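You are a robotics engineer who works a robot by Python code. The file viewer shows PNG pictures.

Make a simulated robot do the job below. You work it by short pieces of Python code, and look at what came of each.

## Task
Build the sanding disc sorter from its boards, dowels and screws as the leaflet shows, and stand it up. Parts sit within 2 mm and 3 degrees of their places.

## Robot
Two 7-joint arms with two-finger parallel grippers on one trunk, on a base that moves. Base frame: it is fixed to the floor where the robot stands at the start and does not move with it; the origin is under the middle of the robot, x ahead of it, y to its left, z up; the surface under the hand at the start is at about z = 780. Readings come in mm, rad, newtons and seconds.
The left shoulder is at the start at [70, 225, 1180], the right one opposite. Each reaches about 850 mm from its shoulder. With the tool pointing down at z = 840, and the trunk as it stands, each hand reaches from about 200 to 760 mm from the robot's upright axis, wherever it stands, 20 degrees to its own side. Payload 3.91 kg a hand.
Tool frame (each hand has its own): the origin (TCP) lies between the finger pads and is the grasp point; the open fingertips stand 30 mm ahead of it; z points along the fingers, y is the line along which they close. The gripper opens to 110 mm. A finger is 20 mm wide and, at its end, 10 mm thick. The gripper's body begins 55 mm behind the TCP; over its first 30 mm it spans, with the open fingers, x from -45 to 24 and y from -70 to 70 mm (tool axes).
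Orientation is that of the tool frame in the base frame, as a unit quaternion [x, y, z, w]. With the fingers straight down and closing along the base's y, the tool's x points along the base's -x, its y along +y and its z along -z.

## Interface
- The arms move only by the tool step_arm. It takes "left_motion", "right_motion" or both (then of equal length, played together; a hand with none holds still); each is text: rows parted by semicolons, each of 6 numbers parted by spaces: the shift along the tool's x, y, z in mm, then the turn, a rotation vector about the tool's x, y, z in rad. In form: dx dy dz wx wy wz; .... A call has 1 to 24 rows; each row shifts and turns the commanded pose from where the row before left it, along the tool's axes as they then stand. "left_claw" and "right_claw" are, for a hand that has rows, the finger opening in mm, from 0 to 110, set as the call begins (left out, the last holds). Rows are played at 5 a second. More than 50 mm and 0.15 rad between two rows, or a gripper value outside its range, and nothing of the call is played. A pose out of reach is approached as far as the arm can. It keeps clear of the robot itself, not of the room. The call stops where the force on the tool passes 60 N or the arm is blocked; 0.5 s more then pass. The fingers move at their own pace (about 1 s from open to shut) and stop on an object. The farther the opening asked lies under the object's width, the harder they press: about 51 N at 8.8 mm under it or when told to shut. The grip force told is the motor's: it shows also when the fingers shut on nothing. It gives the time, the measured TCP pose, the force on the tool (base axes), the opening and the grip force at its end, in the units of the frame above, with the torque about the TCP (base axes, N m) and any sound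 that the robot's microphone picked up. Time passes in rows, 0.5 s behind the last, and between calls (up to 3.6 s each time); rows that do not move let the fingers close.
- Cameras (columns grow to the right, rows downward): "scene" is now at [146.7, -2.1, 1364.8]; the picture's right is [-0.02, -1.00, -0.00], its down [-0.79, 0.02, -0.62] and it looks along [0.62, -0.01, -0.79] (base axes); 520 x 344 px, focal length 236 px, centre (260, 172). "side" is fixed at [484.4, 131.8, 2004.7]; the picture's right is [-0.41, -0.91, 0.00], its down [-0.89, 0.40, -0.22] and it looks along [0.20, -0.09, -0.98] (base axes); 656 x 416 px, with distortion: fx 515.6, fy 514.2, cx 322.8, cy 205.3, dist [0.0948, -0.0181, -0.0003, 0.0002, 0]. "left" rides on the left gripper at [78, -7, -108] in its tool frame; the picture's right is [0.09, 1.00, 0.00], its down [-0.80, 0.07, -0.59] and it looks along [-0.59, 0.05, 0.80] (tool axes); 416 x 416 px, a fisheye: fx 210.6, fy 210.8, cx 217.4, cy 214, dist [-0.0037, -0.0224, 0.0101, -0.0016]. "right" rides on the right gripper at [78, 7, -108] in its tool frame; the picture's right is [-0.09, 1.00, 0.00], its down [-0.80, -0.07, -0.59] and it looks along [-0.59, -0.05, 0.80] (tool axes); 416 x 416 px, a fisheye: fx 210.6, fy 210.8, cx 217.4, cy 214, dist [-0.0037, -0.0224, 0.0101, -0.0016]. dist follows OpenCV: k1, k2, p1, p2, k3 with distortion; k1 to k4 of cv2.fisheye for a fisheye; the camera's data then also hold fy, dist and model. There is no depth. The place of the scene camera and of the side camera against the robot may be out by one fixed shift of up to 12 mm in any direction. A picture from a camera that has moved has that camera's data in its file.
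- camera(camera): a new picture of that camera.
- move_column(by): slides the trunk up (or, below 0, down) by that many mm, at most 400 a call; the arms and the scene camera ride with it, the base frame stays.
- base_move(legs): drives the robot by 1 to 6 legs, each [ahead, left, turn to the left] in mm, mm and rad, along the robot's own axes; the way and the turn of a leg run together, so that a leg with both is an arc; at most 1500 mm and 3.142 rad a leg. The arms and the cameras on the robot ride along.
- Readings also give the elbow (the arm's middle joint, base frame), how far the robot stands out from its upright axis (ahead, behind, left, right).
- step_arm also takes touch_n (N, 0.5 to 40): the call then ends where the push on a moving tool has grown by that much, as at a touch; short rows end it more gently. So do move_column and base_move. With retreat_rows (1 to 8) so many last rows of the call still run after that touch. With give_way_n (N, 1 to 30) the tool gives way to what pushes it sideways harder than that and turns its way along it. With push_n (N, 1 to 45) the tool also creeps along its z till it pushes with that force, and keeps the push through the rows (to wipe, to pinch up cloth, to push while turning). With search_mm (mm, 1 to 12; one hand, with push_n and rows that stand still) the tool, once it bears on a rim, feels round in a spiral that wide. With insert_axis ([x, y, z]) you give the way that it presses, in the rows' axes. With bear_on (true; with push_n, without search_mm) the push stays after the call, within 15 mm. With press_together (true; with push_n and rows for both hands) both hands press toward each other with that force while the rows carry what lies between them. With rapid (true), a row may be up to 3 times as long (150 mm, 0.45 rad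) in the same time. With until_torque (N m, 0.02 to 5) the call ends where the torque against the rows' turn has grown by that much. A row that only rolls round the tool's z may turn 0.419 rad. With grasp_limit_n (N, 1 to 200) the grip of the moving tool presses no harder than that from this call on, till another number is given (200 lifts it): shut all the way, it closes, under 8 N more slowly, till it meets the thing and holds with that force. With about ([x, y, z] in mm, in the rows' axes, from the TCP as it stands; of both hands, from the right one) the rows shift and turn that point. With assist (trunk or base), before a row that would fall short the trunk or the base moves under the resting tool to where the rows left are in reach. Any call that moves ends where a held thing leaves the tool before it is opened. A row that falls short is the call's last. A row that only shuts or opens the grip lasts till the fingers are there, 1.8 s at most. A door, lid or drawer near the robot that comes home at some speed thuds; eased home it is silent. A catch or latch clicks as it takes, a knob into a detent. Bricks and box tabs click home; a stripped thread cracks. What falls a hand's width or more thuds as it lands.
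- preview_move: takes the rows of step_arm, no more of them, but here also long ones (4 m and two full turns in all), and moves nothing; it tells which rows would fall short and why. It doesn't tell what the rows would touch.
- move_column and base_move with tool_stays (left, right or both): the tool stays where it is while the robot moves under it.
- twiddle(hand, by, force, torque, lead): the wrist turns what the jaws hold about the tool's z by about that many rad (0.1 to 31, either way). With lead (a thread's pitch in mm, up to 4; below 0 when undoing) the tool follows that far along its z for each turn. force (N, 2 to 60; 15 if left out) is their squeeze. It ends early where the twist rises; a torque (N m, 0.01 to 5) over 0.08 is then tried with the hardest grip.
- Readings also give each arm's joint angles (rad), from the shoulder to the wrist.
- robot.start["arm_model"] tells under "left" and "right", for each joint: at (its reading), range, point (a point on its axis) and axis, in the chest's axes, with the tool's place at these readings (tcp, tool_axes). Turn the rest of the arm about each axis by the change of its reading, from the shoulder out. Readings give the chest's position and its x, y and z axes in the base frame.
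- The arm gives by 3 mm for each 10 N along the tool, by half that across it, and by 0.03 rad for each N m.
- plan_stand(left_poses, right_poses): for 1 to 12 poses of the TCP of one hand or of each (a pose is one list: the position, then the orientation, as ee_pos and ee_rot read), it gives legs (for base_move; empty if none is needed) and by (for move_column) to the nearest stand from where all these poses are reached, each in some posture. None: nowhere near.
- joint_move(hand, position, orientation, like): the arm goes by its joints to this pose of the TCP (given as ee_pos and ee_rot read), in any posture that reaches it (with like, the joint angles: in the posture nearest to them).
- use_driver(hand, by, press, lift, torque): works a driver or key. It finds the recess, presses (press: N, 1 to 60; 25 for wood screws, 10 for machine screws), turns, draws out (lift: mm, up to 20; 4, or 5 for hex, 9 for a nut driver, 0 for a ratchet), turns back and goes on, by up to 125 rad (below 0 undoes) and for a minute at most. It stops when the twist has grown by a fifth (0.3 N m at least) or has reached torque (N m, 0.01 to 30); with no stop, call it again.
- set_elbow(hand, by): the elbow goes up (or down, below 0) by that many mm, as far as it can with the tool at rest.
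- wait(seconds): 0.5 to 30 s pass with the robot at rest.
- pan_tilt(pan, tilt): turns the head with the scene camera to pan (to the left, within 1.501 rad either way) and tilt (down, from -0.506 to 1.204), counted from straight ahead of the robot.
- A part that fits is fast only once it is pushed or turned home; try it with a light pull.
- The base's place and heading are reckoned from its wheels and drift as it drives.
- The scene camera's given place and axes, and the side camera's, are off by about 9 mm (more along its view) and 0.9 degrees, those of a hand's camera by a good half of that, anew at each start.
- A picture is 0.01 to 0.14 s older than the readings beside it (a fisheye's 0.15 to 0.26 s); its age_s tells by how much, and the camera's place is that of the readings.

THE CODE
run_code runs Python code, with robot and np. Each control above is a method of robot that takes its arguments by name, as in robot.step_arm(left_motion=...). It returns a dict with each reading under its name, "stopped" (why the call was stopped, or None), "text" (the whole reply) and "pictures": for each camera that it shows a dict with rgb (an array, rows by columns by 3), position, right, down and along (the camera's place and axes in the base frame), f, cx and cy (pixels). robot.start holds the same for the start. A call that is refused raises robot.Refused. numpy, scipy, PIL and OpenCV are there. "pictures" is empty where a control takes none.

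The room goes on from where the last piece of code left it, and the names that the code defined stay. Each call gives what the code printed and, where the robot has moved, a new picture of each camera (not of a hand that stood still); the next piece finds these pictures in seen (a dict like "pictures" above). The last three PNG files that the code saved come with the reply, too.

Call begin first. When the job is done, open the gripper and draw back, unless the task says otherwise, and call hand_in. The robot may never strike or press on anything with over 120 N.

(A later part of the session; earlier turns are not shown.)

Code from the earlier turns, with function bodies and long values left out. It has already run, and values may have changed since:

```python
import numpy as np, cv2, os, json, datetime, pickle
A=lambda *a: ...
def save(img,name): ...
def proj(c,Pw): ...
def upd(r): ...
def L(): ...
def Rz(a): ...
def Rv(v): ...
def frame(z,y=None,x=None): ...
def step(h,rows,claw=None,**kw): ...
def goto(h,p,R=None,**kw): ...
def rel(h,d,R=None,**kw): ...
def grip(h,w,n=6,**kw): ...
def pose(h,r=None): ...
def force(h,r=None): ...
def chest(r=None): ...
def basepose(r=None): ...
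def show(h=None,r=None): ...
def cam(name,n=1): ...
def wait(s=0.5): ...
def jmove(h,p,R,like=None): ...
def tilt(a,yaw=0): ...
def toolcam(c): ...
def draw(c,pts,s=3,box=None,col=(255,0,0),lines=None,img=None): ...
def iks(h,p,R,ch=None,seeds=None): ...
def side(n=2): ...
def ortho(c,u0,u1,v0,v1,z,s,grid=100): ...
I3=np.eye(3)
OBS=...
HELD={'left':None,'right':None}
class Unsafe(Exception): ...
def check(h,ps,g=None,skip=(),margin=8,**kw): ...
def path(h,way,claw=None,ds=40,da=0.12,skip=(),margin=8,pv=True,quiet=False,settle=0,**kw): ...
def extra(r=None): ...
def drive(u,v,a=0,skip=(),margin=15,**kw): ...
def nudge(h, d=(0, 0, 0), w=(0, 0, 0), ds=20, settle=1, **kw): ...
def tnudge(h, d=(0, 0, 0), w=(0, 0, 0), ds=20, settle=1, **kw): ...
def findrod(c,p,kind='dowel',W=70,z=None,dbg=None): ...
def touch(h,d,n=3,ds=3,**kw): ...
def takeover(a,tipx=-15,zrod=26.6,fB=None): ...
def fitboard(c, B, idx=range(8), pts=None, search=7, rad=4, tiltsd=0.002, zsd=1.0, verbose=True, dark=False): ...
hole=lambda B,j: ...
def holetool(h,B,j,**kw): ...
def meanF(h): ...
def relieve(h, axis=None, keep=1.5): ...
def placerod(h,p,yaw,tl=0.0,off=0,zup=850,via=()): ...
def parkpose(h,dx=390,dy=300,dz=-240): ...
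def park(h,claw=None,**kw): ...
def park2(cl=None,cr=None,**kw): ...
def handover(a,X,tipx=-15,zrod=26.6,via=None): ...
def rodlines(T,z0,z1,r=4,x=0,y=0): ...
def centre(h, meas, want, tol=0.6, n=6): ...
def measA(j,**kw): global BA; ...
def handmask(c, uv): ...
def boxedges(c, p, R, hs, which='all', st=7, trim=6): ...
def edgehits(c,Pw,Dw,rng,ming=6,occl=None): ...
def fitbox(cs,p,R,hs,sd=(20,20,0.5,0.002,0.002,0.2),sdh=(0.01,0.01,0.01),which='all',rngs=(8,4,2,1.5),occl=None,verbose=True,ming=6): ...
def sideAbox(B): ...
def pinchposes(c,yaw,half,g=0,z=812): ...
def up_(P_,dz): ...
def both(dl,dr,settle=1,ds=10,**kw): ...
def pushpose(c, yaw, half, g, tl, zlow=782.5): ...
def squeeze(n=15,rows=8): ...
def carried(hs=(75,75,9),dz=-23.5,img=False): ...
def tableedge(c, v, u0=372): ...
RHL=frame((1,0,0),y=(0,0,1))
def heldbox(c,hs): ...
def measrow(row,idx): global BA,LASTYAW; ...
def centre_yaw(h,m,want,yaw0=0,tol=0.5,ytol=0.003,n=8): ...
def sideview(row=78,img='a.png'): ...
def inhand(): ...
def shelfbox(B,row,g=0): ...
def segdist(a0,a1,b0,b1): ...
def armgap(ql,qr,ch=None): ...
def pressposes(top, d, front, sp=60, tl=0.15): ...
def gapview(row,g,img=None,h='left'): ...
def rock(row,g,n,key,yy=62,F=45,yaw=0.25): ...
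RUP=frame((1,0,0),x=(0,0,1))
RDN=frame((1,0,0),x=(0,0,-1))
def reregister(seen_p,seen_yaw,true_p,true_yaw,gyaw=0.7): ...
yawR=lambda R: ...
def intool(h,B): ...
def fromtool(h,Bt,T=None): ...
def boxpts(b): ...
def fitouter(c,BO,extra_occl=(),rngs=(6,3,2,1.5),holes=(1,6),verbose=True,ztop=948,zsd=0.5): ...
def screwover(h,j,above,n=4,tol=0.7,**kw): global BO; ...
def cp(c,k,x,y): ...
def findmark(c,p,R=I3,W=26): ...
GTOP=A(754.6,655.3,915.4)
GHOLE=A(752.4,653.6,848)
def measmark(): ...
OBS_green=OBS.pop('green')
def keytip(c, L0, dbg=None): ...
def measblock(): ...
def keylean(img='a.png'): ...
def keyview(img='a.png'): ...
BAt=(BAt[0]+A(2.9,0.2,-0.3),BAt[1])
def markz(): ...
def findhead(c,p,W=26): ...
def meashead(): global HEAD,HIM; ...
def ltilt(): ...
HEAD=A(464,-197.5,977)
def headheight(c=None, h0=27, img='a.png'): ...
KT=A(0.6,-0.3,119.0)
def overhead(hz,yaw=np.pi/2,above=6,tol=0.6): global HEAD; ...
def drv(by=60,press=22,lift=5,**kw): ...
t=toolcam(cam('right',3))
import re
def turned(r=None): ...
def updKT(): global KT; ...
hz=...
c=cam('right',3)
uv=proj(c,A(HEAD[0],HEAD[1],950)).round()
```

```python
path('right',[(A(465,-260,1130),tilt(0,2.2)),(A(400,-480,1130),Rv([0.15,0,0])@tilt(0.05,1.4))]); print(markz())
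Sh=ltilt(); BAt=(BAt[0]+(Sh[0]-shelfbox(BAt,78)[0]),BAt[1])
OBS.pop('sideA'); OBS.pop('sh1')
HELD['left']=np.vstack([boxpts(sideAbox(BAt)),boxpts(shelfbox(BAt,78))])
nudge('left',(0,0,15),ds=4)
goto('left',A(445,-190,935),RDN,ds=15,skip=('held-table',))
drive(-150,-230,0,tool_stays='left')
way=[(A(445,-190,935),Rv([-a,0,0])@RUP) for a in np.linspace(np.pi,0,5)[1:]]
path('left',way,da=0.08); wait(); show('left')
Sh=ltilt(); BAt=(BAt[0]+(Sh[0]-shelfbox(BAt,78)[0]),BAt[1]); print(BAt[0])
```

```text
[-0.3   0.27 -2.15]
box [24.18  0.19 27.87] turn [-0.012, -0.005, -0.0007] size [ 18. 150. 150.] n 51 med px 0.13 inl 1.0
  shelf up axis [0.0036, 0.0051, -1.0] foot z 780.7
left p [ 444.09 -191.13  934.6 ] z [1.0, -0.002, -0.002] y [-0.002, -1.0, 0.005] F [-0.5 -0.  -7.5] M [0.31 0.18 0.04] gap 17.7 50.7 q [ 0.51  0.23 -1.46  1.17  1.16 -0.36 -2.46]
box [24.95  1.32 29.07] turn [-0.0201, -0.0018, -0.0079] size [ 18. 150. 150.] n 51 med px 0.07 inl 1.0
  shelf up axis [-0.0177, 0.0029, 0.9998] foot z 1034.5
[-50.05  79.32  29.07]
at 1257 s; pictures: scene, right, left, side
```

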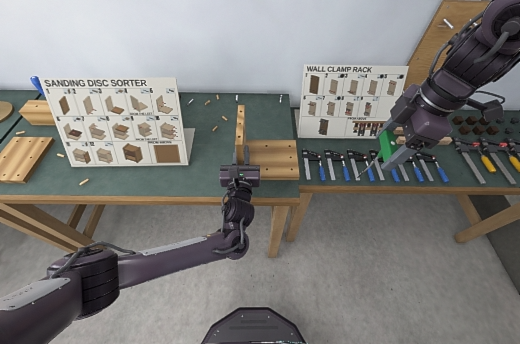

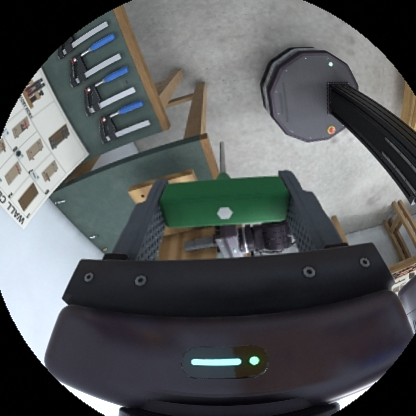

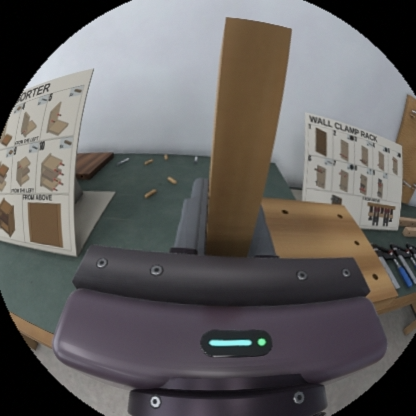

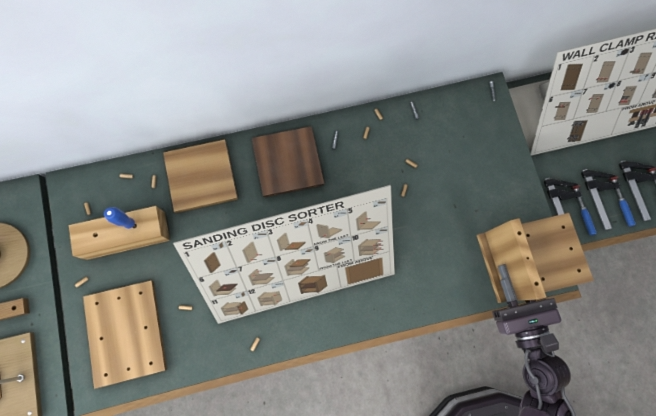

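```python
Rl=Rv([0.003,0.016,0])@RUP
goto('left',A(455,-152,858),Rl,ds=15,skip=('held-table',),settle=1)
ok=touch('left',(0,0,-16),6,ds=1.5); wait(); show('left')
grip('left',50,n=5); HELD['left']=None; BA=fromtool('left',BAt); BA=(A(BA[0][0],BA[0][1],798),Rz(yawR(BA[1])))
goto('left',pose('left')[0]+A(-110,0,3),None,ds=20)
OBS['sideA']=sideAbox(BA); OBS['sh1']=shelfbox(BA,78,0)
path('left',[(A(320,-130,880),RHL),(A(290,-60,930),frame((1,-0.2,-1),x=(0,1,0))),parkpose('left')]); show()
sc=side(3); St=fitbox([sc],*sideAbox(BA),sd=(8,8,0.1,0.001,0.001,0.02),rngs=(6,4,2,1.5),occl=[(lambda b:(b[0],b[1],b[2]-1.5))(shelfbox(BA,78))]); print(BA[0])
```

```text
left p [ 456.46 -151.01  848.6 ] z [1.0, -0.004, -0.015] y [-0.004, -1.0, 0.002] F [ 0.6  0.4 -3.1] M [-0.02 -0.17  0.16] gap 17.7 50.9 q [ 0.46  0.11 -1.42  0.73  1.08 -0.17 -2.19]
left p [ 237.46   72.1  1077.8 ] z [0.212, -0.465, -0.86] y [0.558, 0.78, -0.284] F [ 0.2 -0.1  0. ] M [-0.03  0.01 -0.01] gap 49.6 0.1 q [ 0.23  1.87 -0.46  2.21 -0.74  0.39  1.69]
right p [ 317.1  -510.51 1129.8 ] z [0.006, 0.199, -0.98] y [-0.987, 0.161, 0.027] F [ 0.9 -0.2 -0.8] M [-0.01 -0.01  0.01] gap 75.2 51.1 q [ 2.2   1.06 -2.14  1.84 -1.34  0.42  0.93]
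base [-151.391, -231.056, 0.007] chest z 1319.7 t 1274.0
box [ 491.92 -223.15  789.  ] turn [0.0, -0.0001, 0.011] size [200. 150.  18.] n 88 med px 0.11 inl 0.84
[ 484.81 -230.15  798.  ]
at 1274 s; pictures: scene, left, side
```

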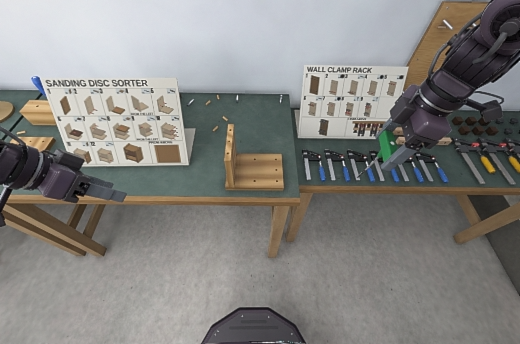

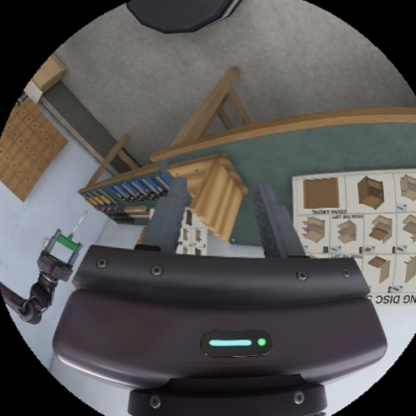

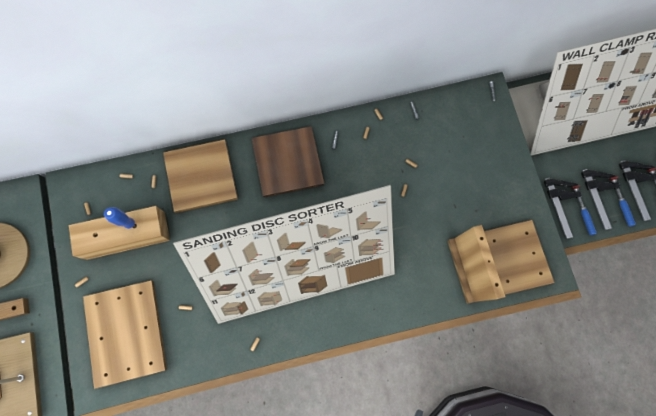

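```python
reregister(BA[0],yawR(BA[1]),St[0],yawR(St[1]),0.8)
BA=(A(St[0][0],St[0][1],798),Rz(yawR(St[1]))); OBS['sideA']=sideAbox(BA); OBS['sh1']=shelfbox(BA,78,0)
def regL(h='right'):
    c=cam(h,2); BL=fitboard(c,(A(531.2,641.8,798),Rz(-0.0035)),search=18)
    reregister(BL[0],yawR(BL[1]),A(531.2,641.8),-0.0035,0.8)
def tokey():
    drive(-130,740,0); drive(-130,740,0.25); drive(105,740,0.25)
HELD['right']=np.array([[0,0,z] for z in range(30,131,10)],float)
tokey(); print(markz())
goto('right',A(570,630,1060),tilt(0,1.0),settle=2); regL()
def returnkey():
    updKT(); RK=tilt(0,np.pi/2)
    path('right',[(A(700,650,1040),RK),(GHOLE-RK@KT+A(0,0,25),RK)],settle=2,skip=('held-block',))
    e=centre('right',measblock,KT+A(0,0,18))
    tnudge('right',(0,0,e[2]-KT[2]-5),settle=2)
    r=step('right',[np.zeros(6)]*4,push_n=4,search_mm=3); extra(); show('right')
    tipz=fromtool('right',(KT,I3))[0][2]; print('tip z',tipz)
    if tipz>792: raise Unsafe('key not down')
    relieve('right'); grip('right',100,n=6); HELD['right']=None
    tnudge('right',(0,0,-70),ds=12,settle=1); OBS['green']=OBS_green
returnkey()
c=cam('right',2); print(findmark(c,GTOP)); save(draw(c,[GTOP],4,(110,60,340,270)),'a.png')
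```

```text
frame shift [7.1 7.  0. ] 0.0088
[-0.3   0.29 -2.1 ]
board [530.84 644.3  796.35] yaw -0.0046 normal [0.0004, 0.0, 1.0] holes [0, 1, 2, 3, 4, 5, 6] px 0.05
frame shift [ 0.36 -2.5   0.  ] 0.0009
centred 3 [  0.13  -0.72 146.03] [0.001, 0.001, -1.0]
   >> the right tool went since the first touch: [-1.5, -0.7, 0.0]
right p [748.98 653.23 913.5 ] z [0.014, 0.002, -1.0] y [-1.0, -0.003, -0.014] F [1.9 0.3 2.6] M [ 0.11 -0.21 -0.01] gap 75.2 51.2 q [ 1.57  0.42 -2.17  1.01 -1.03  0.29  0.93]
tip z 785.1757252723592
(array([749.86, 653.96, 915.4 ]), np.float32(7.678633))
at 1320 s; pictures: scene, right, left, side, a.png
```

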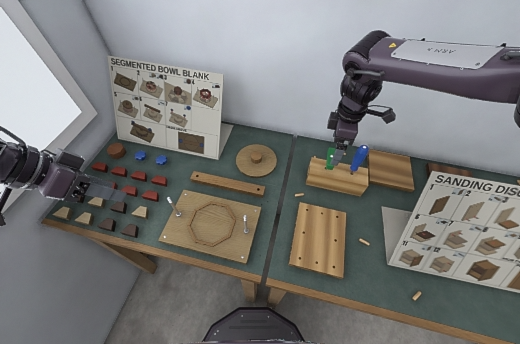

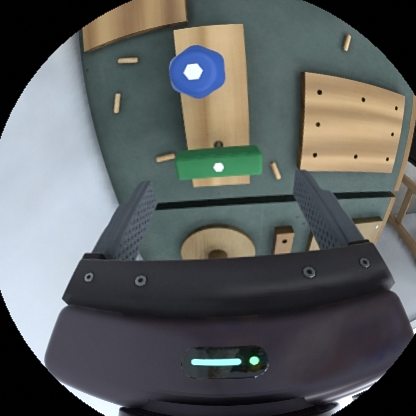

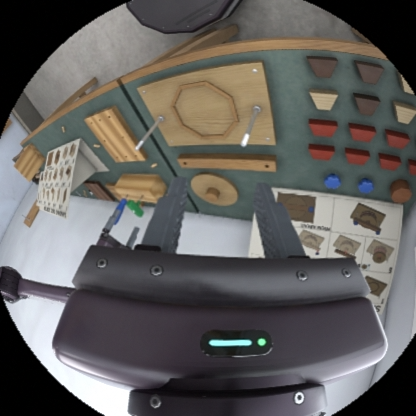

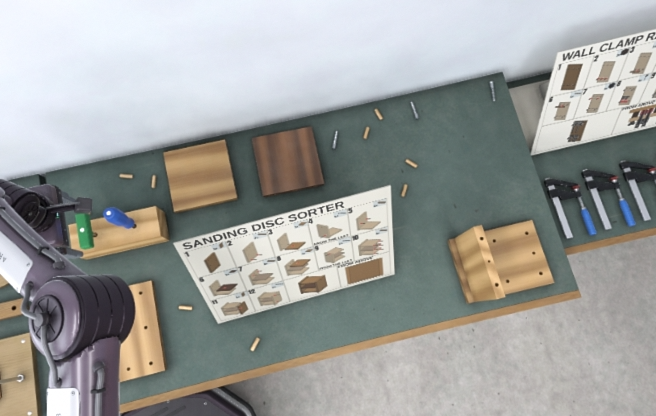

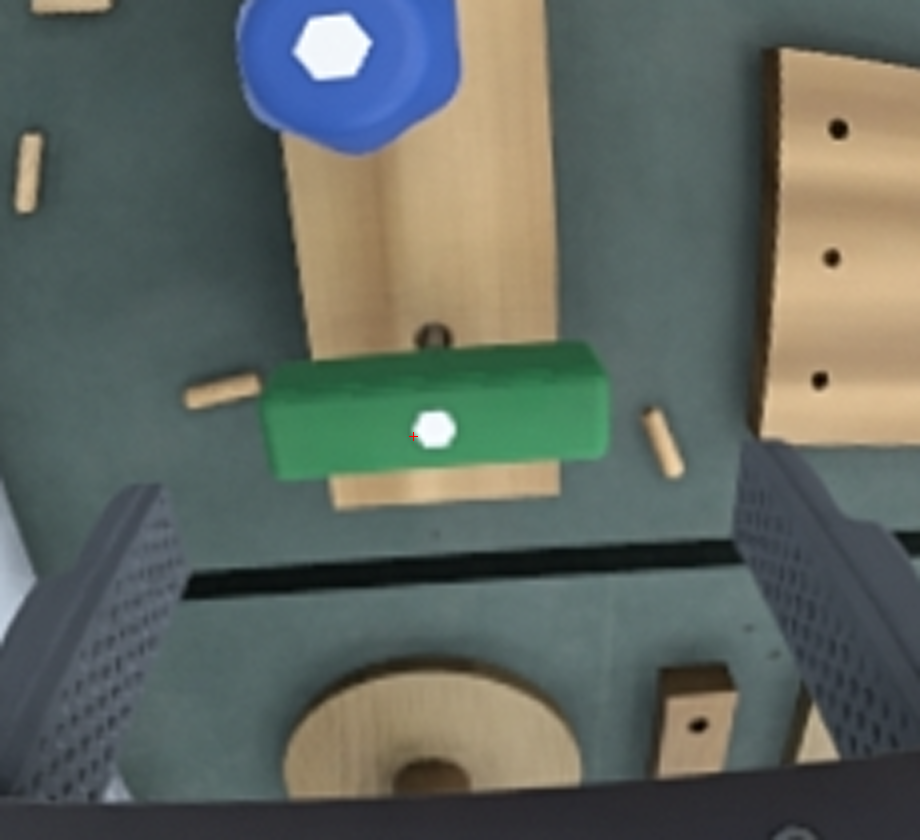

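```python
import inspect
show()
print(basepose(), chest())
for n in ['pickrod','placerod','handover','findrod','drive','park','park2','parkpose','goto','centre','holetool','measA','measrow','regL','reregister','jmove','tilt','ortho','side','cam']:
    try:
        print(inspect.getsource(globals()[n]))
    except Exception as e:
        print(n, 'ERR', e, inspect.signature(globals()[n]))
print(OBS.keys())
```

```text
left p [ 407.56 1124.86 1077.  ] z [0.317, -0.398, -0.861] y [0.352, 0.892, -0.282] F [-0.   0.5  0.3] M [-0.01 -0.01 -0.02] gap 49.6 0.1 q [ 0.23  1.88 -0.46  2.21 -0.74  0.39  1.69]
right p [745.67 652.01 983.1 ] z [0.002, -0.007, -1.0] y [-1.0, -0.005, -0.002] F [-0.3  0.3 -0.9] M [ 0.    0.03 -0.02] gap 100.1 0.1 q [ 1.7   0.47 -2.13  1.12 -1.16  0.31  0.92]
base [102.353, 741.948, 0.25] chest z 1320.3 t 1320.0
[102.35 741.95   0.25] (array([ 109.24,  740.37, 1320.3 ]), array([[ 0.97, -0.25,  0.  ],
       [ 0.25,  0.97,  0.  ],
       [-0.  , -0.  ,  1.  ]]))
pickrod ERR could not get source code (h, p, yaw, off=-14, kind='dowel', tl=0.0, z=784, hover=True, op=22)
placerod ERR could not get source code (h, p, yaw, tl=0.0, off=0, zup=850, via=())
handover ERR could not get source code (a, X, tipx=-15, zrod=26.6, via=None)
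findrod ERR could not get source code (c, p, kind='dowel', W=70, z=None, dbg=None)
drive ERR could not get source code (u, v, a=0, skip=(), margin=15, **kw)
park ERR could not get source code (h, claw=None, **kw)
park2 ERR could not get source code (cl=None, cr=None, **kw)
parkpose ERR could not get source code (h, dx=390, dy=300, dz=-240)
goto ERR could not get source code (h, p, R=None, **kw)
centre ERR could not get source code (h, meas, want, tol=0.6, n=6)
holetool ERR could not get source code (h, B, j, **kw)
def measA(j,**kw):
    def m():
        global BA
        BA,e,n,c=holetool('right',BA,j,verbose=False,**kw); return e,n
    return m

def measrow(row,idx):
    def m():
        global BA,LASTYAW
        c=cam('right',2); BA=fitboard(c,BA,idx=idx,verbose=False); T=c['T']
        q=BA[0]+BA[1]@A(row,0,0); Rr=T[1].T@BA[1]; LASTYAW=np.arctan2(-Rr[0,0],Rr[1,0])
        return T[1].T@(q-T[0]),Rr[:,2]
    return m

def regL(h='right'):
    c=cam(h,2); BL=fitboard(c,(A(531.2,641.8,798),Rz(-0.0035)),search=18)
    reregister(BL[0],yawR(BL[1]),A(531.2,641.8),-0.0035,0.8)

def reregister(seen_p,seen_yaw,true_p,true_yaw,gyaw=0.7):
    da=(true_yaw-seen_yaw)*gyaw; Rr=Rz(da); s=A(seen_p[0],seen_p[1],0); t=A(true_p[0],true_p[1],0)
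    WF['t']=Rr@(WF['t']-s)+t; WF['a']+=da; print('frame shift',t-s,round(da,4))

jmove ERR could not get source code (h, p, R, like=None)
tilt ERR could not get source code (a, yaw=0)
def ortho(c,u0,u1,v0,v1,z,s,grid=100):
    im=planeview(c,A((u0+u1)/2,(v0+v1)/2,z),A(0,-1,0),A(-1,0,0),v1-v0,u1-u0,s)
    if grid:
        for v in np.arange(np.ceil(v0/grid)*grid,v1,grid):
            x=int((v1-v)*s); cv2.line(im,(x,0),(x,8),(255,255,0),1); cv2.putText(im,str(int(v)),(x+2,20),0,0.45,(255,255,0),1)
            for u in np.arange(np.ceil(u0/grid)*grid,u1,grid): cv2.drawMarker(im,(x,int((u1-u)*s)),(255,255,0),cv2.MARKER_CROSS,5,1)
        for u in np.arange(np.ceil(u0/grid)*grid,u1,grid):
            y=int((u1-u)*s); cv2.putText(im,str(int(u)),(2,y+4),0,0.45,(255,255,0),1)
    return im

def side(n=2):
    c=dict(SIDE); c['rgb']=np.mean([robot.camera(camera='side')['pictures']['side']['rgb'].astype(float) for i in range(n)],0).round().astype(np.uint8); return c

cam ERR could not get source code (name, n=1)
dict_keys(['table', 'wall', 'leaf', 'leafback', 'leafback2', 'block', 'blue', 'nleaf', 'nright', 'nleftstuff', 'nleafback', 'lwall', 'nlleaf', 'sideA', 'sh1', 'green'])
at 1320 s; pictures: none, as the robot has not moved
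```

```python
c=side(3)
im=ortho(c,330,980,-400,800,784,1.1)
save(im,'o.png') if 'name' in str(inspect.signature(save)) else None
for k,v in OBS.items(): print(k, v if not hasattr(v,'shape') else v.round(0))
```

```text
(img, name)
table (array([660.75, 711.5 , 757.5 ]), array([[1., 0., 0.],
       [0., 1., 0.],
       [0., 0., 1.]]), array([ 289.25, 1088.5 ,   22.5 ]))
wall (array([1023.5,    0. , 1250. ]), array([[1., 0., 0.],
       [0., 1., 0.],
       [0., 0., 1.]]), array([  76.5, 2000. , 1250. ]))
leaf (array([587., 231., 910.]), array([[ 0.86, -0.04,  0.51],
       [ 0.03,  1.  ,  0.02],
       [-0.51,  0.  ,  0.86]]), array([  5., 215., 155.]))
leafback (array([656. , 232.5, 840. ]), array([[1., 0., 0.],
       [0., 1., 0.],
       [0., 0., 1.]]), array([ 56. , 214.5,  60. ]))
leafback2 (array([670., 230., 905.]), array([[1., 0., 0.],
       [0., 1., 0.],
       [0., 0., 1.]]), array([ 20., 130., 125.]))
block (array([751.5, 609.5, 814. ]), array([[1., 0., 0.],
       [0., 1., 0.],
       [0., 0., 1.]]), array([38.5, 97.5, 34. ]))
blue (array([756., 571., 912.]), array([[1., 0., 0.],
       [0., 1., 0.],
       [0., 0., 1.]]), array([19., 19., 64.]))
nleaf (array([ 830., -650.,  845.]), array([[ 0.86,  0.  ,  0.51],
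       [ 0.  ,  1.  ,  0.  ],
       [-0.51,  0.  ,  0.86]]), array([ 22., 238., 165.]))
nright (array([  683.5, -1095. ,   667.5]), array([[1., 0., 0.],
       [0., 1., 0.],
       [0., 0., 1.]]), array([263.5, 705. ,  67.5]))
nleftstuff (array([ 666., 1300.,  840.]), array([[1., 0., 0.],
       [0., 1., 0.],
       [0., 0., 1.]]), array([281., 500.,  60.]))
nleafback (array([ 913.5, -656. ,  832.5]), array([[1., 0., 0.],
       [0., 1., 0.],
       [0., 0., 1.]]), array([ 33.5, 244. , 142.5]))
lwall (array([ -26.5, 1550. , 1250. ]), array([[1., 0., 0.],
       [0., 1., 0.],
       [0., 0., 1.]]), array([ 973.5,   50. , 1250. ]))
nlleaf (array([ 833.5, 1200. ,  920. ]), array([[1., 0., 0.],
       [0., 1., 0.],
       [0., 0., 1.]]), array([113.5, 250. , 140. ]))
sideA (array([ 491.92, -223.15,  789.  ]), array([[-0.01, -1.  ,  0.  ],
       [ 1.  , -0.01,  0.  ],
       [ 0.  ,  0.  ,  1.  ]]), array([100.,  75.,   9.]))
sh1 (array([ 491.23, -145.15,  873.  ]), array([[-0.01, -1.  ,  0.  ],
       [ 1.  , -0.01,  0.  ],
       [ 0.  ,  0.  ,  1.  ]]), array([ 9., 75., 75.]))
green (array([754. , 654. , 882.5]), array([[1., 0., 0.],
       [0., 1., 0.],
       [0., 0., 1.]]), array([42. , 12. , 34.5]))
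at 1320 s; pictures: o.png
```

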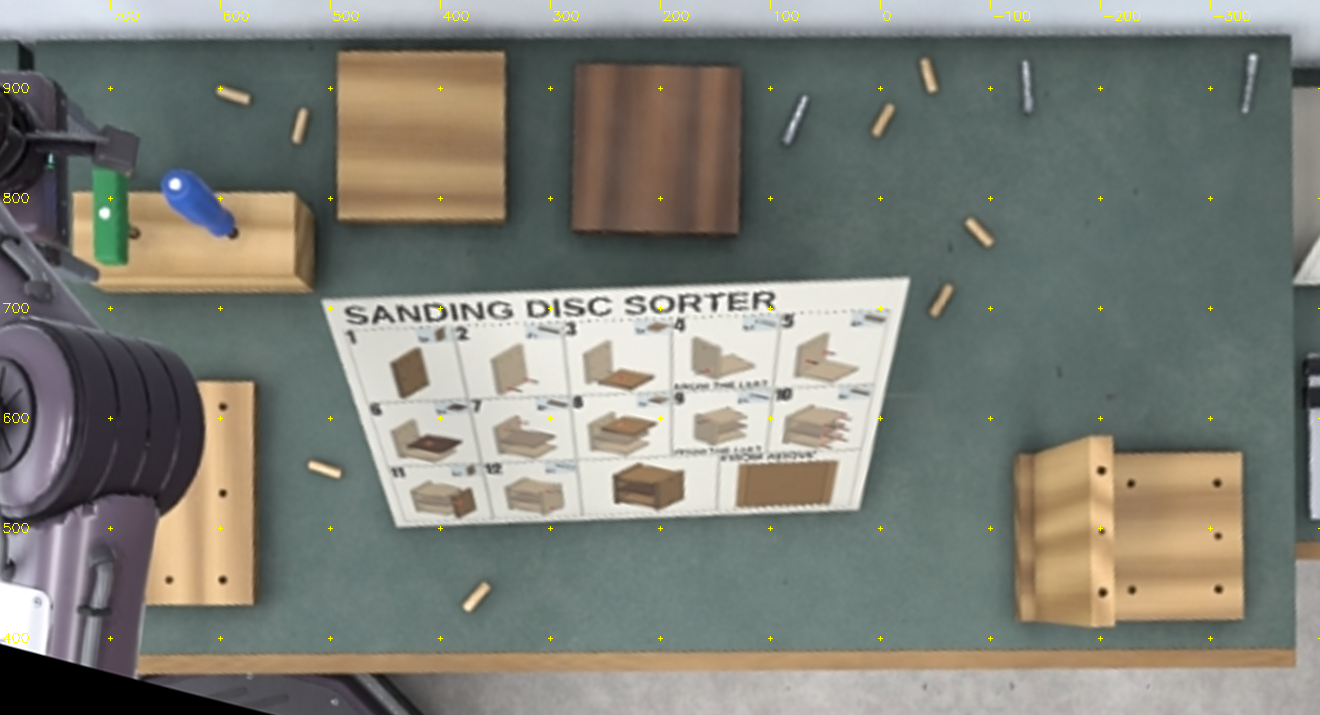

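```python
GTOP=A(749.9,654,915.4)
r=rel('right',(0,0,70))
r=drive(60,640,0)
show()
print(parkpose('left'),parkpose('right'))
p,R=parkpose('left')
for s in iks('left',p,R): print(np.round(s,2) if not isinstance(s,tuple) else [np.round(x,2) for x in s])
```

```text
left p [ 451.61  933.34 1077.5 ] z [0.211, -0.462, -0.861] y [0.562, 0.779, -0.28] F [-0.5 -0.1  0.1] M [0.03 0.02 0.04] gap 49.6 0.1 q [ 0.23  1.87 -0.46  2.21 -0.74  0.38  1.68]
right p [ 661.21  389.95 1052.6 ] z [0.001, -0.004, -1.0] y [-0.969, 0.247, -0.002] F [-0.1  0.5  0.3] M [0.   0.   0.03] gap 100.1 0.2 q [ 1.83  0.49 -2.11  1.16 -1.28  0.37  0.91]
base [62.289, 630.982, -0.001] chest z 1322.5 t 1323.7
(array([ 456.4 ,  934.92, 1082.5 ]), array([[-0.8 ,  0.57,  0.2 ],
       [ 0.43,  0.77, -0.46],
       [-0.42, -0.28, -0.86]])) (array([ 455.7 ,  334.92, 1082.5 ]), array([[-0.8 , -0.56,  0.2 ],
       [-0.43,  0.78,  0.46],
       [-0.42,  0.28, -0.86]]))
[array([ 0.89,  1.66, -0.95,  2.15, -1.05,  0.32,  1.6 ]), np.float64(0.36)]
[array([ 1.61,  1.64, -1.64,  2.14, -1.11,  0.29,  1.58]), np.float64(0.35)]
[array([-0.48,  1.44,  0.53,  2.13, -1.24,  0.24,  1.54]), np.float64(0.22)]
at 1324 s; pictures: scene, right, left, side
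```

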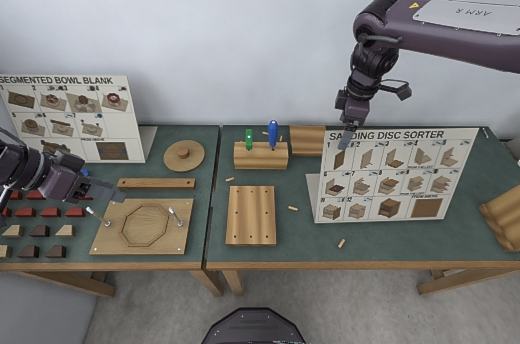

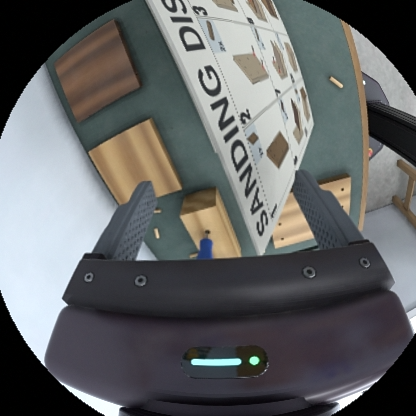

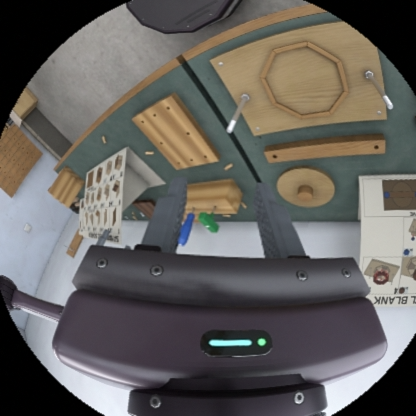

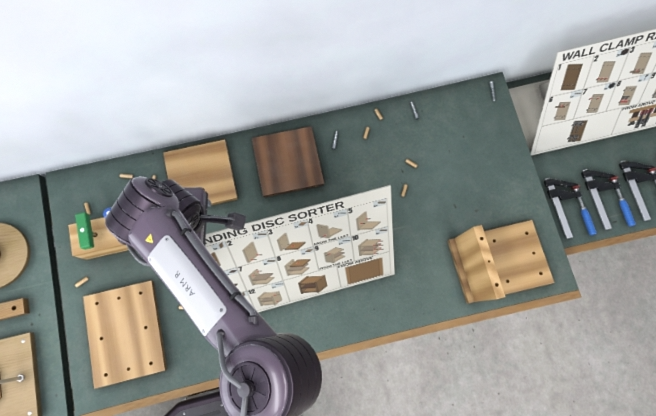

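```python
r=rel('right',(0,0,70))
r=rel('right',(-150,0,0))
park('right',22)
r=robot.set_elbow(hand='left',by=200); upd(r)
show()
print(extra() if callable(extra) else extra)
```

```text
left p [ 450.68  933.34 1077.4 ] z [0.208, -0.464, -0.861] y [0.564, 0.776, -0.282] F [ 0.1 -0.1  0. ] M [0.01 0.02 0.02] gap 49.6 0.0 q [-0.3   2.54 -0.47  2.23  0.18  0.46  2.  ]
right p [ 453.94  337.39 1082.4 ] z [0.204, 0.469, -0.859] y [-0.565, 0.773, 0.287] F [-0.3 -0.8  0.5] M [-0.01 -0.01  0.01] gap 22.5 0.0 q [ 2.15  1.67 -2.15  2.16 -1.17  0.28  1.56]
base [62.344, 631.198, -0.001] chest z 1322.5 t 1329.9
   >> left hand out of reach, approached as far as the arm can: row 1
None
at 1330 s; pictures: scene, right, side
```

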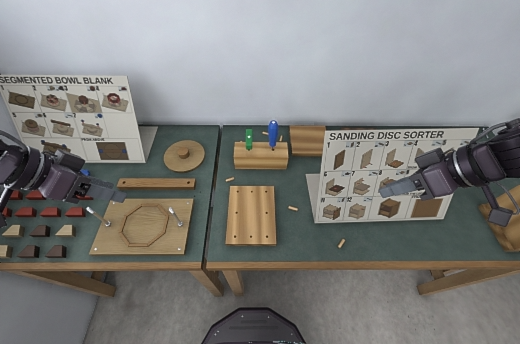

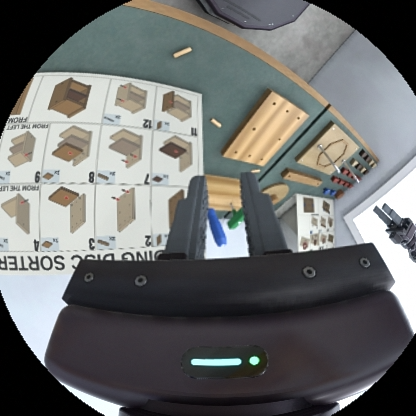

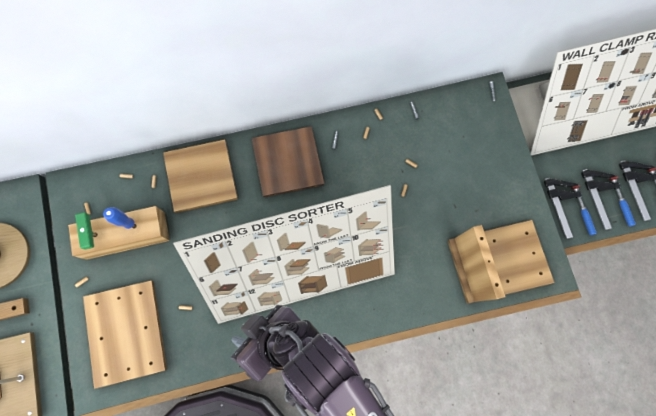

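```python
print({k:v for k,v in L().items() if 'elbow' in k})
r=rel('left',(-30,0,60))
p,R=parkpose('left')
r=jmove('left',p+A(-30,0,60),R,like=[2,1.6,-2,2.15,-1.15,0.28,1.55])
show()
print({k:v for k,v in L().items() if 'elbow' in k})
```

```text
{'left_elbow': [418.9, 966.4, 1548.2], 'right_elbow': [129.6, 78.8, 1306.4]}
left p [ 423.66  934.36 1142.5 ] z [0.206, -0.465, -0.861] y [0.565, 0.775, -0.284] F [-0.1 -0.2 -1. ] M [-0.    0.02 -0.01] gap 49.6 0.2 q [ 1.92  1.75 -1.67  2.27 -1.34  0.41  1.64]
right p [ 453.    337.49 1082.2 ] z [0.204, 0.469, -0.859] y [-0.565, 0.773, 0.287] F [ 0.   0.  -0.3] M [ 0.   -0.01  0.01] gap 22.5 0.2 q [ 2.12  1.66 -2.11  2.16 -1.17  0.28  1.57]
base [62.344, 631.198, -0.001] chest z 1320.3 t 1336.1
{'left_elbow': [327.9, 1111.9, 1307.3], 'right_elbow': [131.9, 79.4, 1304.5]}
at 1336 s; pictures: scene, left, side
```

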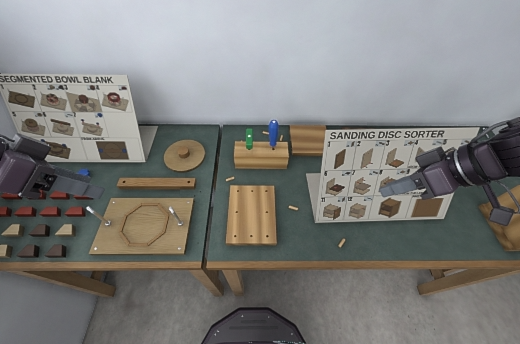

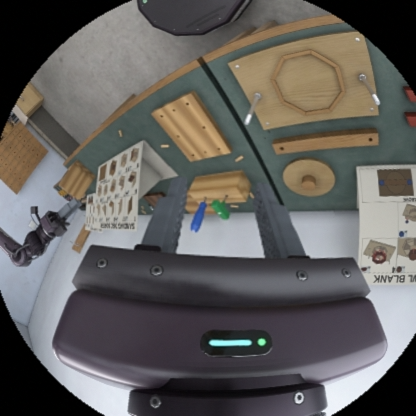

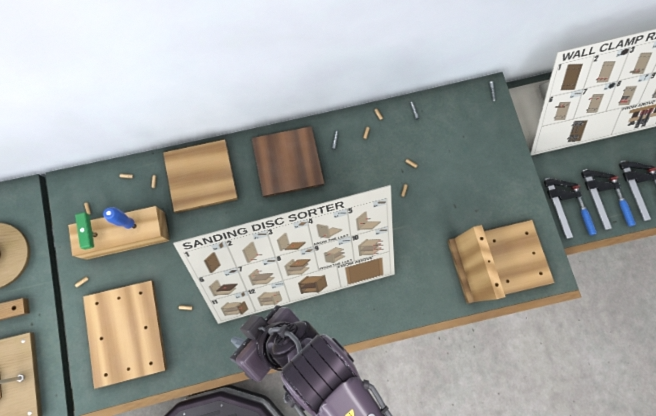

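```python
c=side(3)
DW={}
for k,p in dict(a=(438,367),b=(553,505),c=(667,722),d=(834,687),e=(894,588),f=(866,527),g=(912,-44),h=(871,-3),i=(769,-90),j=(707,-56)).items():
    try:
        DW[k]=findrod(c,A(p[0],p[1],784)); print(k,DW[k])
    except Exception as e: print(k,e)
print(tilt(0.3,0))
def gpose(c,yaw,tl,x0=0):
    R=tilt(tl,yaw)
    low=min((R@A(sx*10,0,30))[2] for sx in (-1,1))
    tz=780.8-low
    z0=(784-tz-R[2,0]*x0)/R[2,2]
    p=A(c[0],c[1],784)-R@A(x0,0,z0)
    return p,R,z0
def maxmargin(h,p,R,g,skip=('fing-table',)):
    best=-1
    for m in (0,2,4,6,8,11,15,20):
        try: check(h,[(p,R)],g=g,skip=skip,margin=m); best=m
        except Unsafe as e: return best,str(e)
    return best,''
for k in 'def':
    cc,dd=DW[k][0],DW[k][1]
    a0=np.arctan2(dd[1],dd[0])
    for mode in ('side','end'):
        for flip in (0,1):
            yaw=a0+(np.pi/2 if mode=='end' else 0)+flip*np.pi; yaw=(yaw+np.pi)%(2*np.pi)-np.pi
            out=[]
            for tl in (-0.45,-0.3,-0.15,0,0.15,0.3,0.45):
                p,R,z0=gpose(cc,yaw,tl,0)
                m,why=maxmargin('left',p,R,22 if mode=='side' else 42)
                out.append(m)
            print(k,mode,round(yaw,2),out)
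```

```text
..,
        [ 97, 114, 111],
        [ 97, 114, 111],
        [ 97, 114, 111]],

       ...,

       [[216, 180, 134],
        [216, 180, 134],
        [216, 180, 134],
        ...,
        [208, 186, 165],
        [207, 186, 168],
        [207, 187, 171]],

       [[215, 180, 134],
        [215, 180, 134],
        [215, 180, 134],
        ...,
        [208, 185, 164],
        [208, 186, 166],
        [208, 186, 168]],

       [[215, 179, 133],
        [215, 179, 133],
        [215, 179, 133],
        ...,
        [209, 185, 162],
        [208, 186, 165],
        [208, 186, 168]]], shape=(420, 420, 3), dtype=uint8)}
e {'p': array([893.74, 587.82, 784.  ]), 'd': array([0.31, 0.95, 0.  ]), 'len': np.float64(31.699370572127645), 'wid': np.float64(10.9110980818977), 'im': array([[[ 86, 101,  99],
        [ 86, 101,  99],
        [ 86, 101,  99],
        ...,
        [ 83,  98,  96],
        [ 83,  98,  96],
        [ 83,  98,  96]],

       [[ 86, 101,  99],
        [ 86, 101,  99],
        [ 86, 101,  99],
        ...,
        [ 83,  98,  96],
        [ 83,  98,  96],
        [ 83,  98,  96]],

       [[ 86, 101,  99],
        [ 86, 101,  99],
        [ 86, 101,  99],
        ...,
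        [ 83,  98,  96],
        [ 83,  98,  96],
        [ 83,  98,  96]],

       ...,

       [[ 91, 108, 106],
        [ 92, 108, 106],
        [ 92, 108, 106],
        ...,
        [ 88, 103, 100],
        [ 88, 103, 100],
        [ 88, 103, 100]],

       [[ 92, 108, 106],
        [ 92, 108, 106],
        [ 92, 109, 106],
        ...,
        [ 88, 103, 100],
        [ 88, 103, 100],
        [ 88, 103, 100]],

       [[ 92, 108, 106],
        [ 92, 108, 106],
        [ 92, 109, 106],
        ...,
        [ 88, 103, 100],
        [ 88, 103, 100],
        [ 88, 103, 100]]], shape=(420, 420, 3), dtype=uint8)}
f {'p': array([865.66, 527.18, 784.  ]), 'd': array([-0.97,  0.23,  0.  ]), 'len': np.float64(32.47458553377257), 'wid': np.float64(11.42200742787837), 'im': array([[[ 88, 104, 101],
        [ 88, 104, 101],
        [ 88, 104, 101],
        ...,
        [172, 153, 123],
        [175, 155, 125],
        [177, 157, 126]],

       [[ 88, 104, 101],
        [ 88, 104, 101],
        [ 88, 104, 101],
        ...,
        [171, 152, 123],
        [176, 156, 125],
        [178, 158, 127]],

       [[ 88, 104, 102],
        [ 88, 104, 102],
        [ 88, 104, 102],
        ...,
        [172, 153, 123],
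        [175, 155, 125],
        [178, 157, 127]],

       ...,

       [[ 84,  99,  96],
        [ 84,  99,  96],
        [ 84,  99,  96],
        ...,
        [169, 148, 119],
        [172, 150, 120],
        [175, 153, 122]],

       [[ 84,  99,  96],
        [ 84,  99,  96],
        [ 84,  99,  96],
        ...,
        [168, 148, 118],
        [172, 151, 121],
        [175, 153, 122]],

       [[ 84,  99,  96],
        [ 84,  99,  96],
        [ 84,  99,  96],
        ...,
        [169, 148, 118],
        [172, 151, 120],
        [174, 153, 122]]], shape=(420, 420, 3), dtype=uint8)}
g {'p': array([911.74, -44.05, 784.  ]), 'd': array([-0.97, -0.25,  0.  ]), 'len': np.float64(32.30475113581207), 'wid': np.float64(11.921526861294293), 'im': array([[[ 91, 100, 102],
        [ 91, 100, 102],
        [ 91, 100, 102],
        ...,
        [ 79,  87,  90],
        [ 79,  86,  89],
        [ 79,  87,  89]],

       [[ 88,  97,  99],
        [ 89,  98, 100],
        [ 88,  97,  99],
        ...,
        [ 76,  84,  86],
        [ 77,  84,  87],
        [ 76,  84,  86]],

       [[ 85,  94,  96],
        [ 86,  95,  97],
        [ 85,  95,  96],
        ...,
        [ 73,  81,  83],
        [ 74,  82,  84],
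        [ 73,  81,  83]],

       ...,

       [[175, 155, 125],
        [171, 152, 123],
        [166, 149, 120],
        ...,
        [ 87, 101,  98],
        [ 87, 101,  98],
        [ 86, 101,  97]],

       [[174, 154, 124],
        [170, 151, 122],
        [166, 148, 120],
        ...,
        [ 87, 101,  98],
        [ 87, 101,  98],
        [ 86, 101,  97]],

       [[171, 152, 123],
        [167, 149, 120],
        [162, 145, 117],
        ...,
        [ 87, 101,  98],
        [ 86, 101,  98],
        [ 86, 100,  97]]], shape=(420, 420, 3), dtype=uint8)}
h {'p': array([870.87,  -2.38, 784.  ]), 'd': array([-0.87,  0.5 ,  0.  ]), 'len': np.float64(32.81016708846974), 'wid': np.float64(11.314716439616355), 'im': array([[[ 90, 106, 103],
        [ 90, 106, 103],
        [ 90, 106, 103],
        ...,
        [ 74,  78,  70],
        [ 73,  77,  69],
        [ 73,  76,  67]],

       [[ 90, 106, 103],
        [ 90, 106, 103],
        [ 90, 106, 103],
        ...,
        [ 74,  78,  70],
        [ 73,  77,  69],
        [ 72,  76,  67]],

       [[ 90, 106, 103],
        [ 90, 106, 103],
        [ 90, 106, 103],
        ...,
        [ 74,  78,  71],
        [ 73,  77,  70],
        [ 73,  76,  68]],

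       ...,

       [[ 93, 107, 103],
        [ 93, 106, 103],
        [ 93, 106, 103],
        ...,
        [ 92, 106, 103],
        [ 92, 106, 103],
        [ 92, 106, 103]],

       [[ 93, 107, 103],
        [ 93, 107, 103],
        [ 93, 106, 103],
        ...,
        [ 92, 106, 103],
        [ 92, 106, 103],
        [ 92, 106, 103]],

       [[ 93, 107, 103],
        [ 93, 107, 104],
        [ 93, 107, 104],
        ...,
        [ 92, 106, 103],
        [ 92, 106, 103],
        [ 92, 106, 103]]], shape=(420, 420, 3), dtype=uint8)}
i {'p': array([769.23, -89.91, 784.  ]), 'd': array([-0.72, -0.69,  0.  ]), 'len': np.float64(32.061800738507024), 'wid': np.float64(12.21625511459301), 'im': array([[[ 95, 111, 105],
        [ 95, 110, 105],
        [ 96, 110, 105],
        ...,
        [ 93, 109, 106],
        [ 93, 109, 107],
        [ 93, 109, 107]],

       [[ 95, 110, 105],
        [ 95, 110, 105],
        [ 96, 110, 105],
        ...,
        [ 93, 109, 107],
        [ 94, 110, 107],
        [ 94, 110, 107]],

       [[ 95, 110, 105],
        [ 95, 110, 105],
        [ 96, 110, 105],
        ...,
        [ 94, 110, 107],
        [ 94, 110, 107],
        [ 94, 110, 107]],

       ...,

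       [[ 86, 102,  98],
        [ 87, 102,  98],
        [ 87, 103,  98],
        ...,
        [ 91, 107, 104],
        [ 91, 107, 104],
        [ 91, 107, 104]],

       [[ 87, 102,  98],
        [ 87, 102,  98],
        [ 87, 103,  98],
        ...,
        [ 91, 107, 105],
        [ 91, 107, 105],
        [ 91, 107, 105]],

       [[ 87, 102,  98],
        [ 87, 102,  98],
        [ 87, 103,  99],
        ...,
        [ 92, 108, 105],
        [ 92, 108, 105],
        [ 91, 107, 105]]], shape=(420, 420, 3), dtype=uint8)}
j {'p': array([707.12, -55.53, 784.  ]), 'd': array([-0.85,  0.52,  0.  ]), 'len': np.float64(32.583933058631914), 'wid': np.float64(11.235082633359319), 'im': array([[[ 89, 105,  99],
        [ 89, 105, 100],
        [ 89, 105, 100],
        ...,
        [ 90, 105, 102],
        [ 90, 105, 102],
        [ 90, 105, 102]],

       [[ 89, 105,  99],
        [ 89, 105,  99],
        [ 89, 105, 100],
        ...,
        [ 90, 105, 103],
        [ 90, 105, 102],
        [ 90, 105, 102]],

       [[ 89, 105,  99],
        [ 89, 105,  99],
        [ 89, 105, 100],
        ...,
        [ 90, 105, 103],
        [ 90, 105, 103],
        [ 90, 105, 103]],

       ...,

       [[ 82,  97,  93],
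        [ 82,  97,  93],
        [ 83,  98,  94],
        ...,
        [ 89, 104, 101],
        [ 89, 104, 101],
        [ 89, 104, 101]],

       [[ 82,  97,  93],
        [ 83,  98,  93],
        [ 83,  98,  94],
        ...,
        [ 89, 104, 101],
        [ 89, 104, 101],
        [ 89, 104, 101]],

       [[ 83,  97,  93],
        [ 83,  98,  94],
        [ 83,  98,  94],
        ...,
        [ 89, 104, 101],
        [ 89, 104, 101],
        [ 89, 104, 101]]], shape=(420, 420, 3), dtype=uint8)}
[[-0.96  0.    0.3 ]
 [ 0.    1.    0.  ]
 [-0.3   0.   -0.96]]
Traceback (most recent call last):
  File "code100", line 22, in <module>
    cc,dd=DW[k][0],DW[k][1]
          ~~~~~^^^
KeyError: 0
at 1336 s; pictures: none, as the robot has not moved
```

```python
for k in DW: DW[k].pop('im',None); print(k,DW[k]['p'].round(1),DW[k]['d'].round(2))
for k in 'def':
    cc,dd=DW[k]['p'],DW[k]['d']
    a0=np.arctan2(dd[1],dd[0])
    for mode in ('side','end'):
        for flip in (0,1):
            yaw=a0+(np.pi/2 if mode=='end' else 0)+flip*np.pi; yaw=(yaw+np.pi)%(2*np.pi)-np.pi
            out=[]
            for tl in (-0.45,-0.3,-0.15,0,0.15,0.3,0.45):
                p,R,z0=gpose(cc,yaw,tl,0)
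                m,why=maxmargin('left',p,R,22 if mode=='side' else 42)
                out.append(m)
            print(k,mode,round(yaw,2),out)
```

```text
Traceback (most recent call last):
  File "code101", line 1, in <module>
    for k in DW: DW[k].pop('im',None); print(k,DW[k]['p'].round(1),DW[k]['d'].round(2))
                 ^^^^^^^^^
AttributeError: 'NoneType' object has no attribute 'pop'
at 1336 s; pictures: none, as the robot has not moved
```

```python
for k in DW:
    if DW[k] is None: print(k,None); continue
    DW[k].pop('im',None); print(k,DW[k]['p'].round(1),DW[k]['d'].round(2),round(DW[k]['len'],1))
for k in 'def':
    cc,dd=DW[k]['p'],DW[k]['d']
    a0=np.arctan2(dd[1],dd[0])
    for mode in ('side','end'):
        for flip in (0,1):
            yaw=a0+(np.pi/2 if mode=='end' else 0)+flip*np.pi; yaw=(yaw+np.pi)%(2*np.pi)-np.pi
            out=[]
            for tl in (-0.45,-0.3,-0.15,0,0.15,0.3,0.45):
                p,R,z0=gpose(cc,yaw,tl,0)
                m,why=maxmargin('left',p,R,22 if mode=='side' else 42)
                out.append(m)
            print(k,mode,round(yaw,2),out)
```

```text
a None
b [554.  504.7 784. ] [0.32 0.95 0.  ] 31.9
c [666.8 720.9 784. ] [-0.4   0.92  0.  ] 31.6
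d [835.6 686.3 784. ] [-0.98 -0.2   0.  ] 30.3
e [893.7 587.8 784. ] [0.31 0.95 0.  ] 31.7
f [865.7 527.2 784. ] [-0.97  0.23  0.  ] 32.5
g [911.7 -44.1 784. ] [-0.97 -0.25  0.  ] 32.3
h [870.9  -2.4 784. ] [-0.87  0.5   0.  ] 32.8
i [769.2 -89.9 784. ] [-0.72 -0.69  0.  ] 32.1
j [707.1 -55.5 784. ] [-0.85  0.52  0.  ] 32.6
d side -2.94 [-1, -1, -1, -1, -1, -1, -1]
d side 0.2 [-1, -1, -1, -1, -1, -1, -1]
d end -1.37 [-1, -1, -1, -1, -1, -1, -1]
d end 1.77 [2, 2, -1, -1, -1, -1, -1]
e side 1.25 [-1, -1, -1, -1, -1, -1, -1]
e side -1.89 [-1, -1, -1, -1, -1, -1, -1]
e end 2.82 [-1, -1, -1, -1, -1, -1, -1]
e end -0.32 [-1, -1, -1, -1, -1, -1, -1]
f side 2.91 [-1, -1, -1, -1, -1, -1, -1]
f side -0.23 [-1, -1, -1, -1, -1, -1, -1]
f end -1.8 [11, 11, 8, 6, 2, -1, -1]
f end 1.34 [-1, -1, 2, 6, 8, 11, 15]
at 1336 s; pictures: none, as the robot has not moved
```

```python
for k in 'def':
    cc,dd=DW[k]['p'],DW[k]['d']
    a0=np.arctan2(dd[1],dd[0])
    for mode in ('side','end'):
        for flip in (0,1):
            yaw=a0+(np.pi/2 if mode=='end' else 0)+flip*np.pi; yaw=(yaw+np.pi)%(2*np.pi)-np.pi
            for tl in (-0.3,0,0.3):
                p,R,z0=gpose(cc,yaw,tl,0)
                m,why=maxmargin('left',p,R,22 if mode=='side' else 42)
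                print(k,mode,round(yaw,2),tl,m,why[:130])
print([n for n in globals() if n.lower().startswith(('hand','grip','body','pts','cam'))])
```

```text
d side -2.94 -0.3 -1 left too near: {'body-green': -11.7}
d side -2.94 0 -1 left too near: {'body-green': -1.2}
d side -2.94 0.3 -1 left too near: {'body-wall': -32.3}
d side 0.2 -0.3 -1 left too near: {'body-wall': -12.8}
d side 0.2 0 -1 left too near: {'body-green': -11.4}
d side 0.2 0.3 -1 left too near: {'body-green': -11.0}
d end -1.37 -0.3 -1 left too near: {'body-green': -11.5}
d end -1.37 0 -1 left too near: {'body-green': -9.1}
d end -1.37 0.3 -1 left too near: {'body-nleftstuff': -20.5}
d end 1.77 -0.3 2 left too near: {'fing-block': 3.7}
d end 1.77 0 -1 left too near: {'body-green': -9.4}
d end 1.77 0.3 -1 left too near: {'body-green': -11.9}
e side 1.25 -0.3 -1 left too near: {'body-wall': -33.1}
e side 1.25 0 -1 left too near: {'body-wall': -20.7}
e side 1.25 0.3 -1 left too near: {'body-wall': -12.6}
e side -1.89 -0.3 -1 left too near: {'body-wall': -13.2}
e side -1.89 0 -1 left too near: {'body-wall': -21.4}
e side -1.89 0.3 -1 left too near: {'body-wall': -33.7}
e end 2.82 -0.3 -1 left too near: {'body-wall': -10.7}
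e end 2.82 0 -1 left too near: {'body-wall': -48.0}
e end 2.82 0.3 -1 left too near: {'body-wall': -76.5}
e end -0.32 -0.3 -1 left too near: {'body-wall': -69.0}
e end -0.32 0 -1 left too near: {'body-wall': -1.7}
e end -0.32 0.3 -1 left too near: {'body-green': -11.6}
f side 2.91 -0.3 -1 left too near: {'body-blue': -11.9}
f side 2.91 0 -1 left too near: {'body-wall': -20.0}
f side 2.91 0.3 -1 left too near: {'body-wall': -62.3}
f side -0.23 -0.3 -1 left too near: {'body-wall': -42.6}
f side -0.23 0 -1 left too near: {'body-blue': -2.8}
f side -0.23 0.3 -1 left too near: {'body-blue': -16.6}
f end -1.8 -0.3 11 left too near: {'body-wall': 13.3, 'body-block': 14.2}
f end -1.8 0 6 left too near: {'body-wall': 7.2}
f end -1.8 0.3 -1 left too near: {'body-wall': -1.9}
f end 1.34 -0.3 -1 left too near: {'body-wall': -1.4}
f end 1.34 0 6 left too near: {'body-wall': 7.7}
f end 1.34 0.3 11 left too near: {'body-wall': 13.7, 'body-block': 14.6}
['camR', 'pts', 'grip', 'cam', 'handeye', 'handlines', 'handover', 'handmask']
at 1336 s; pictures: none, as the robot has not moved
```

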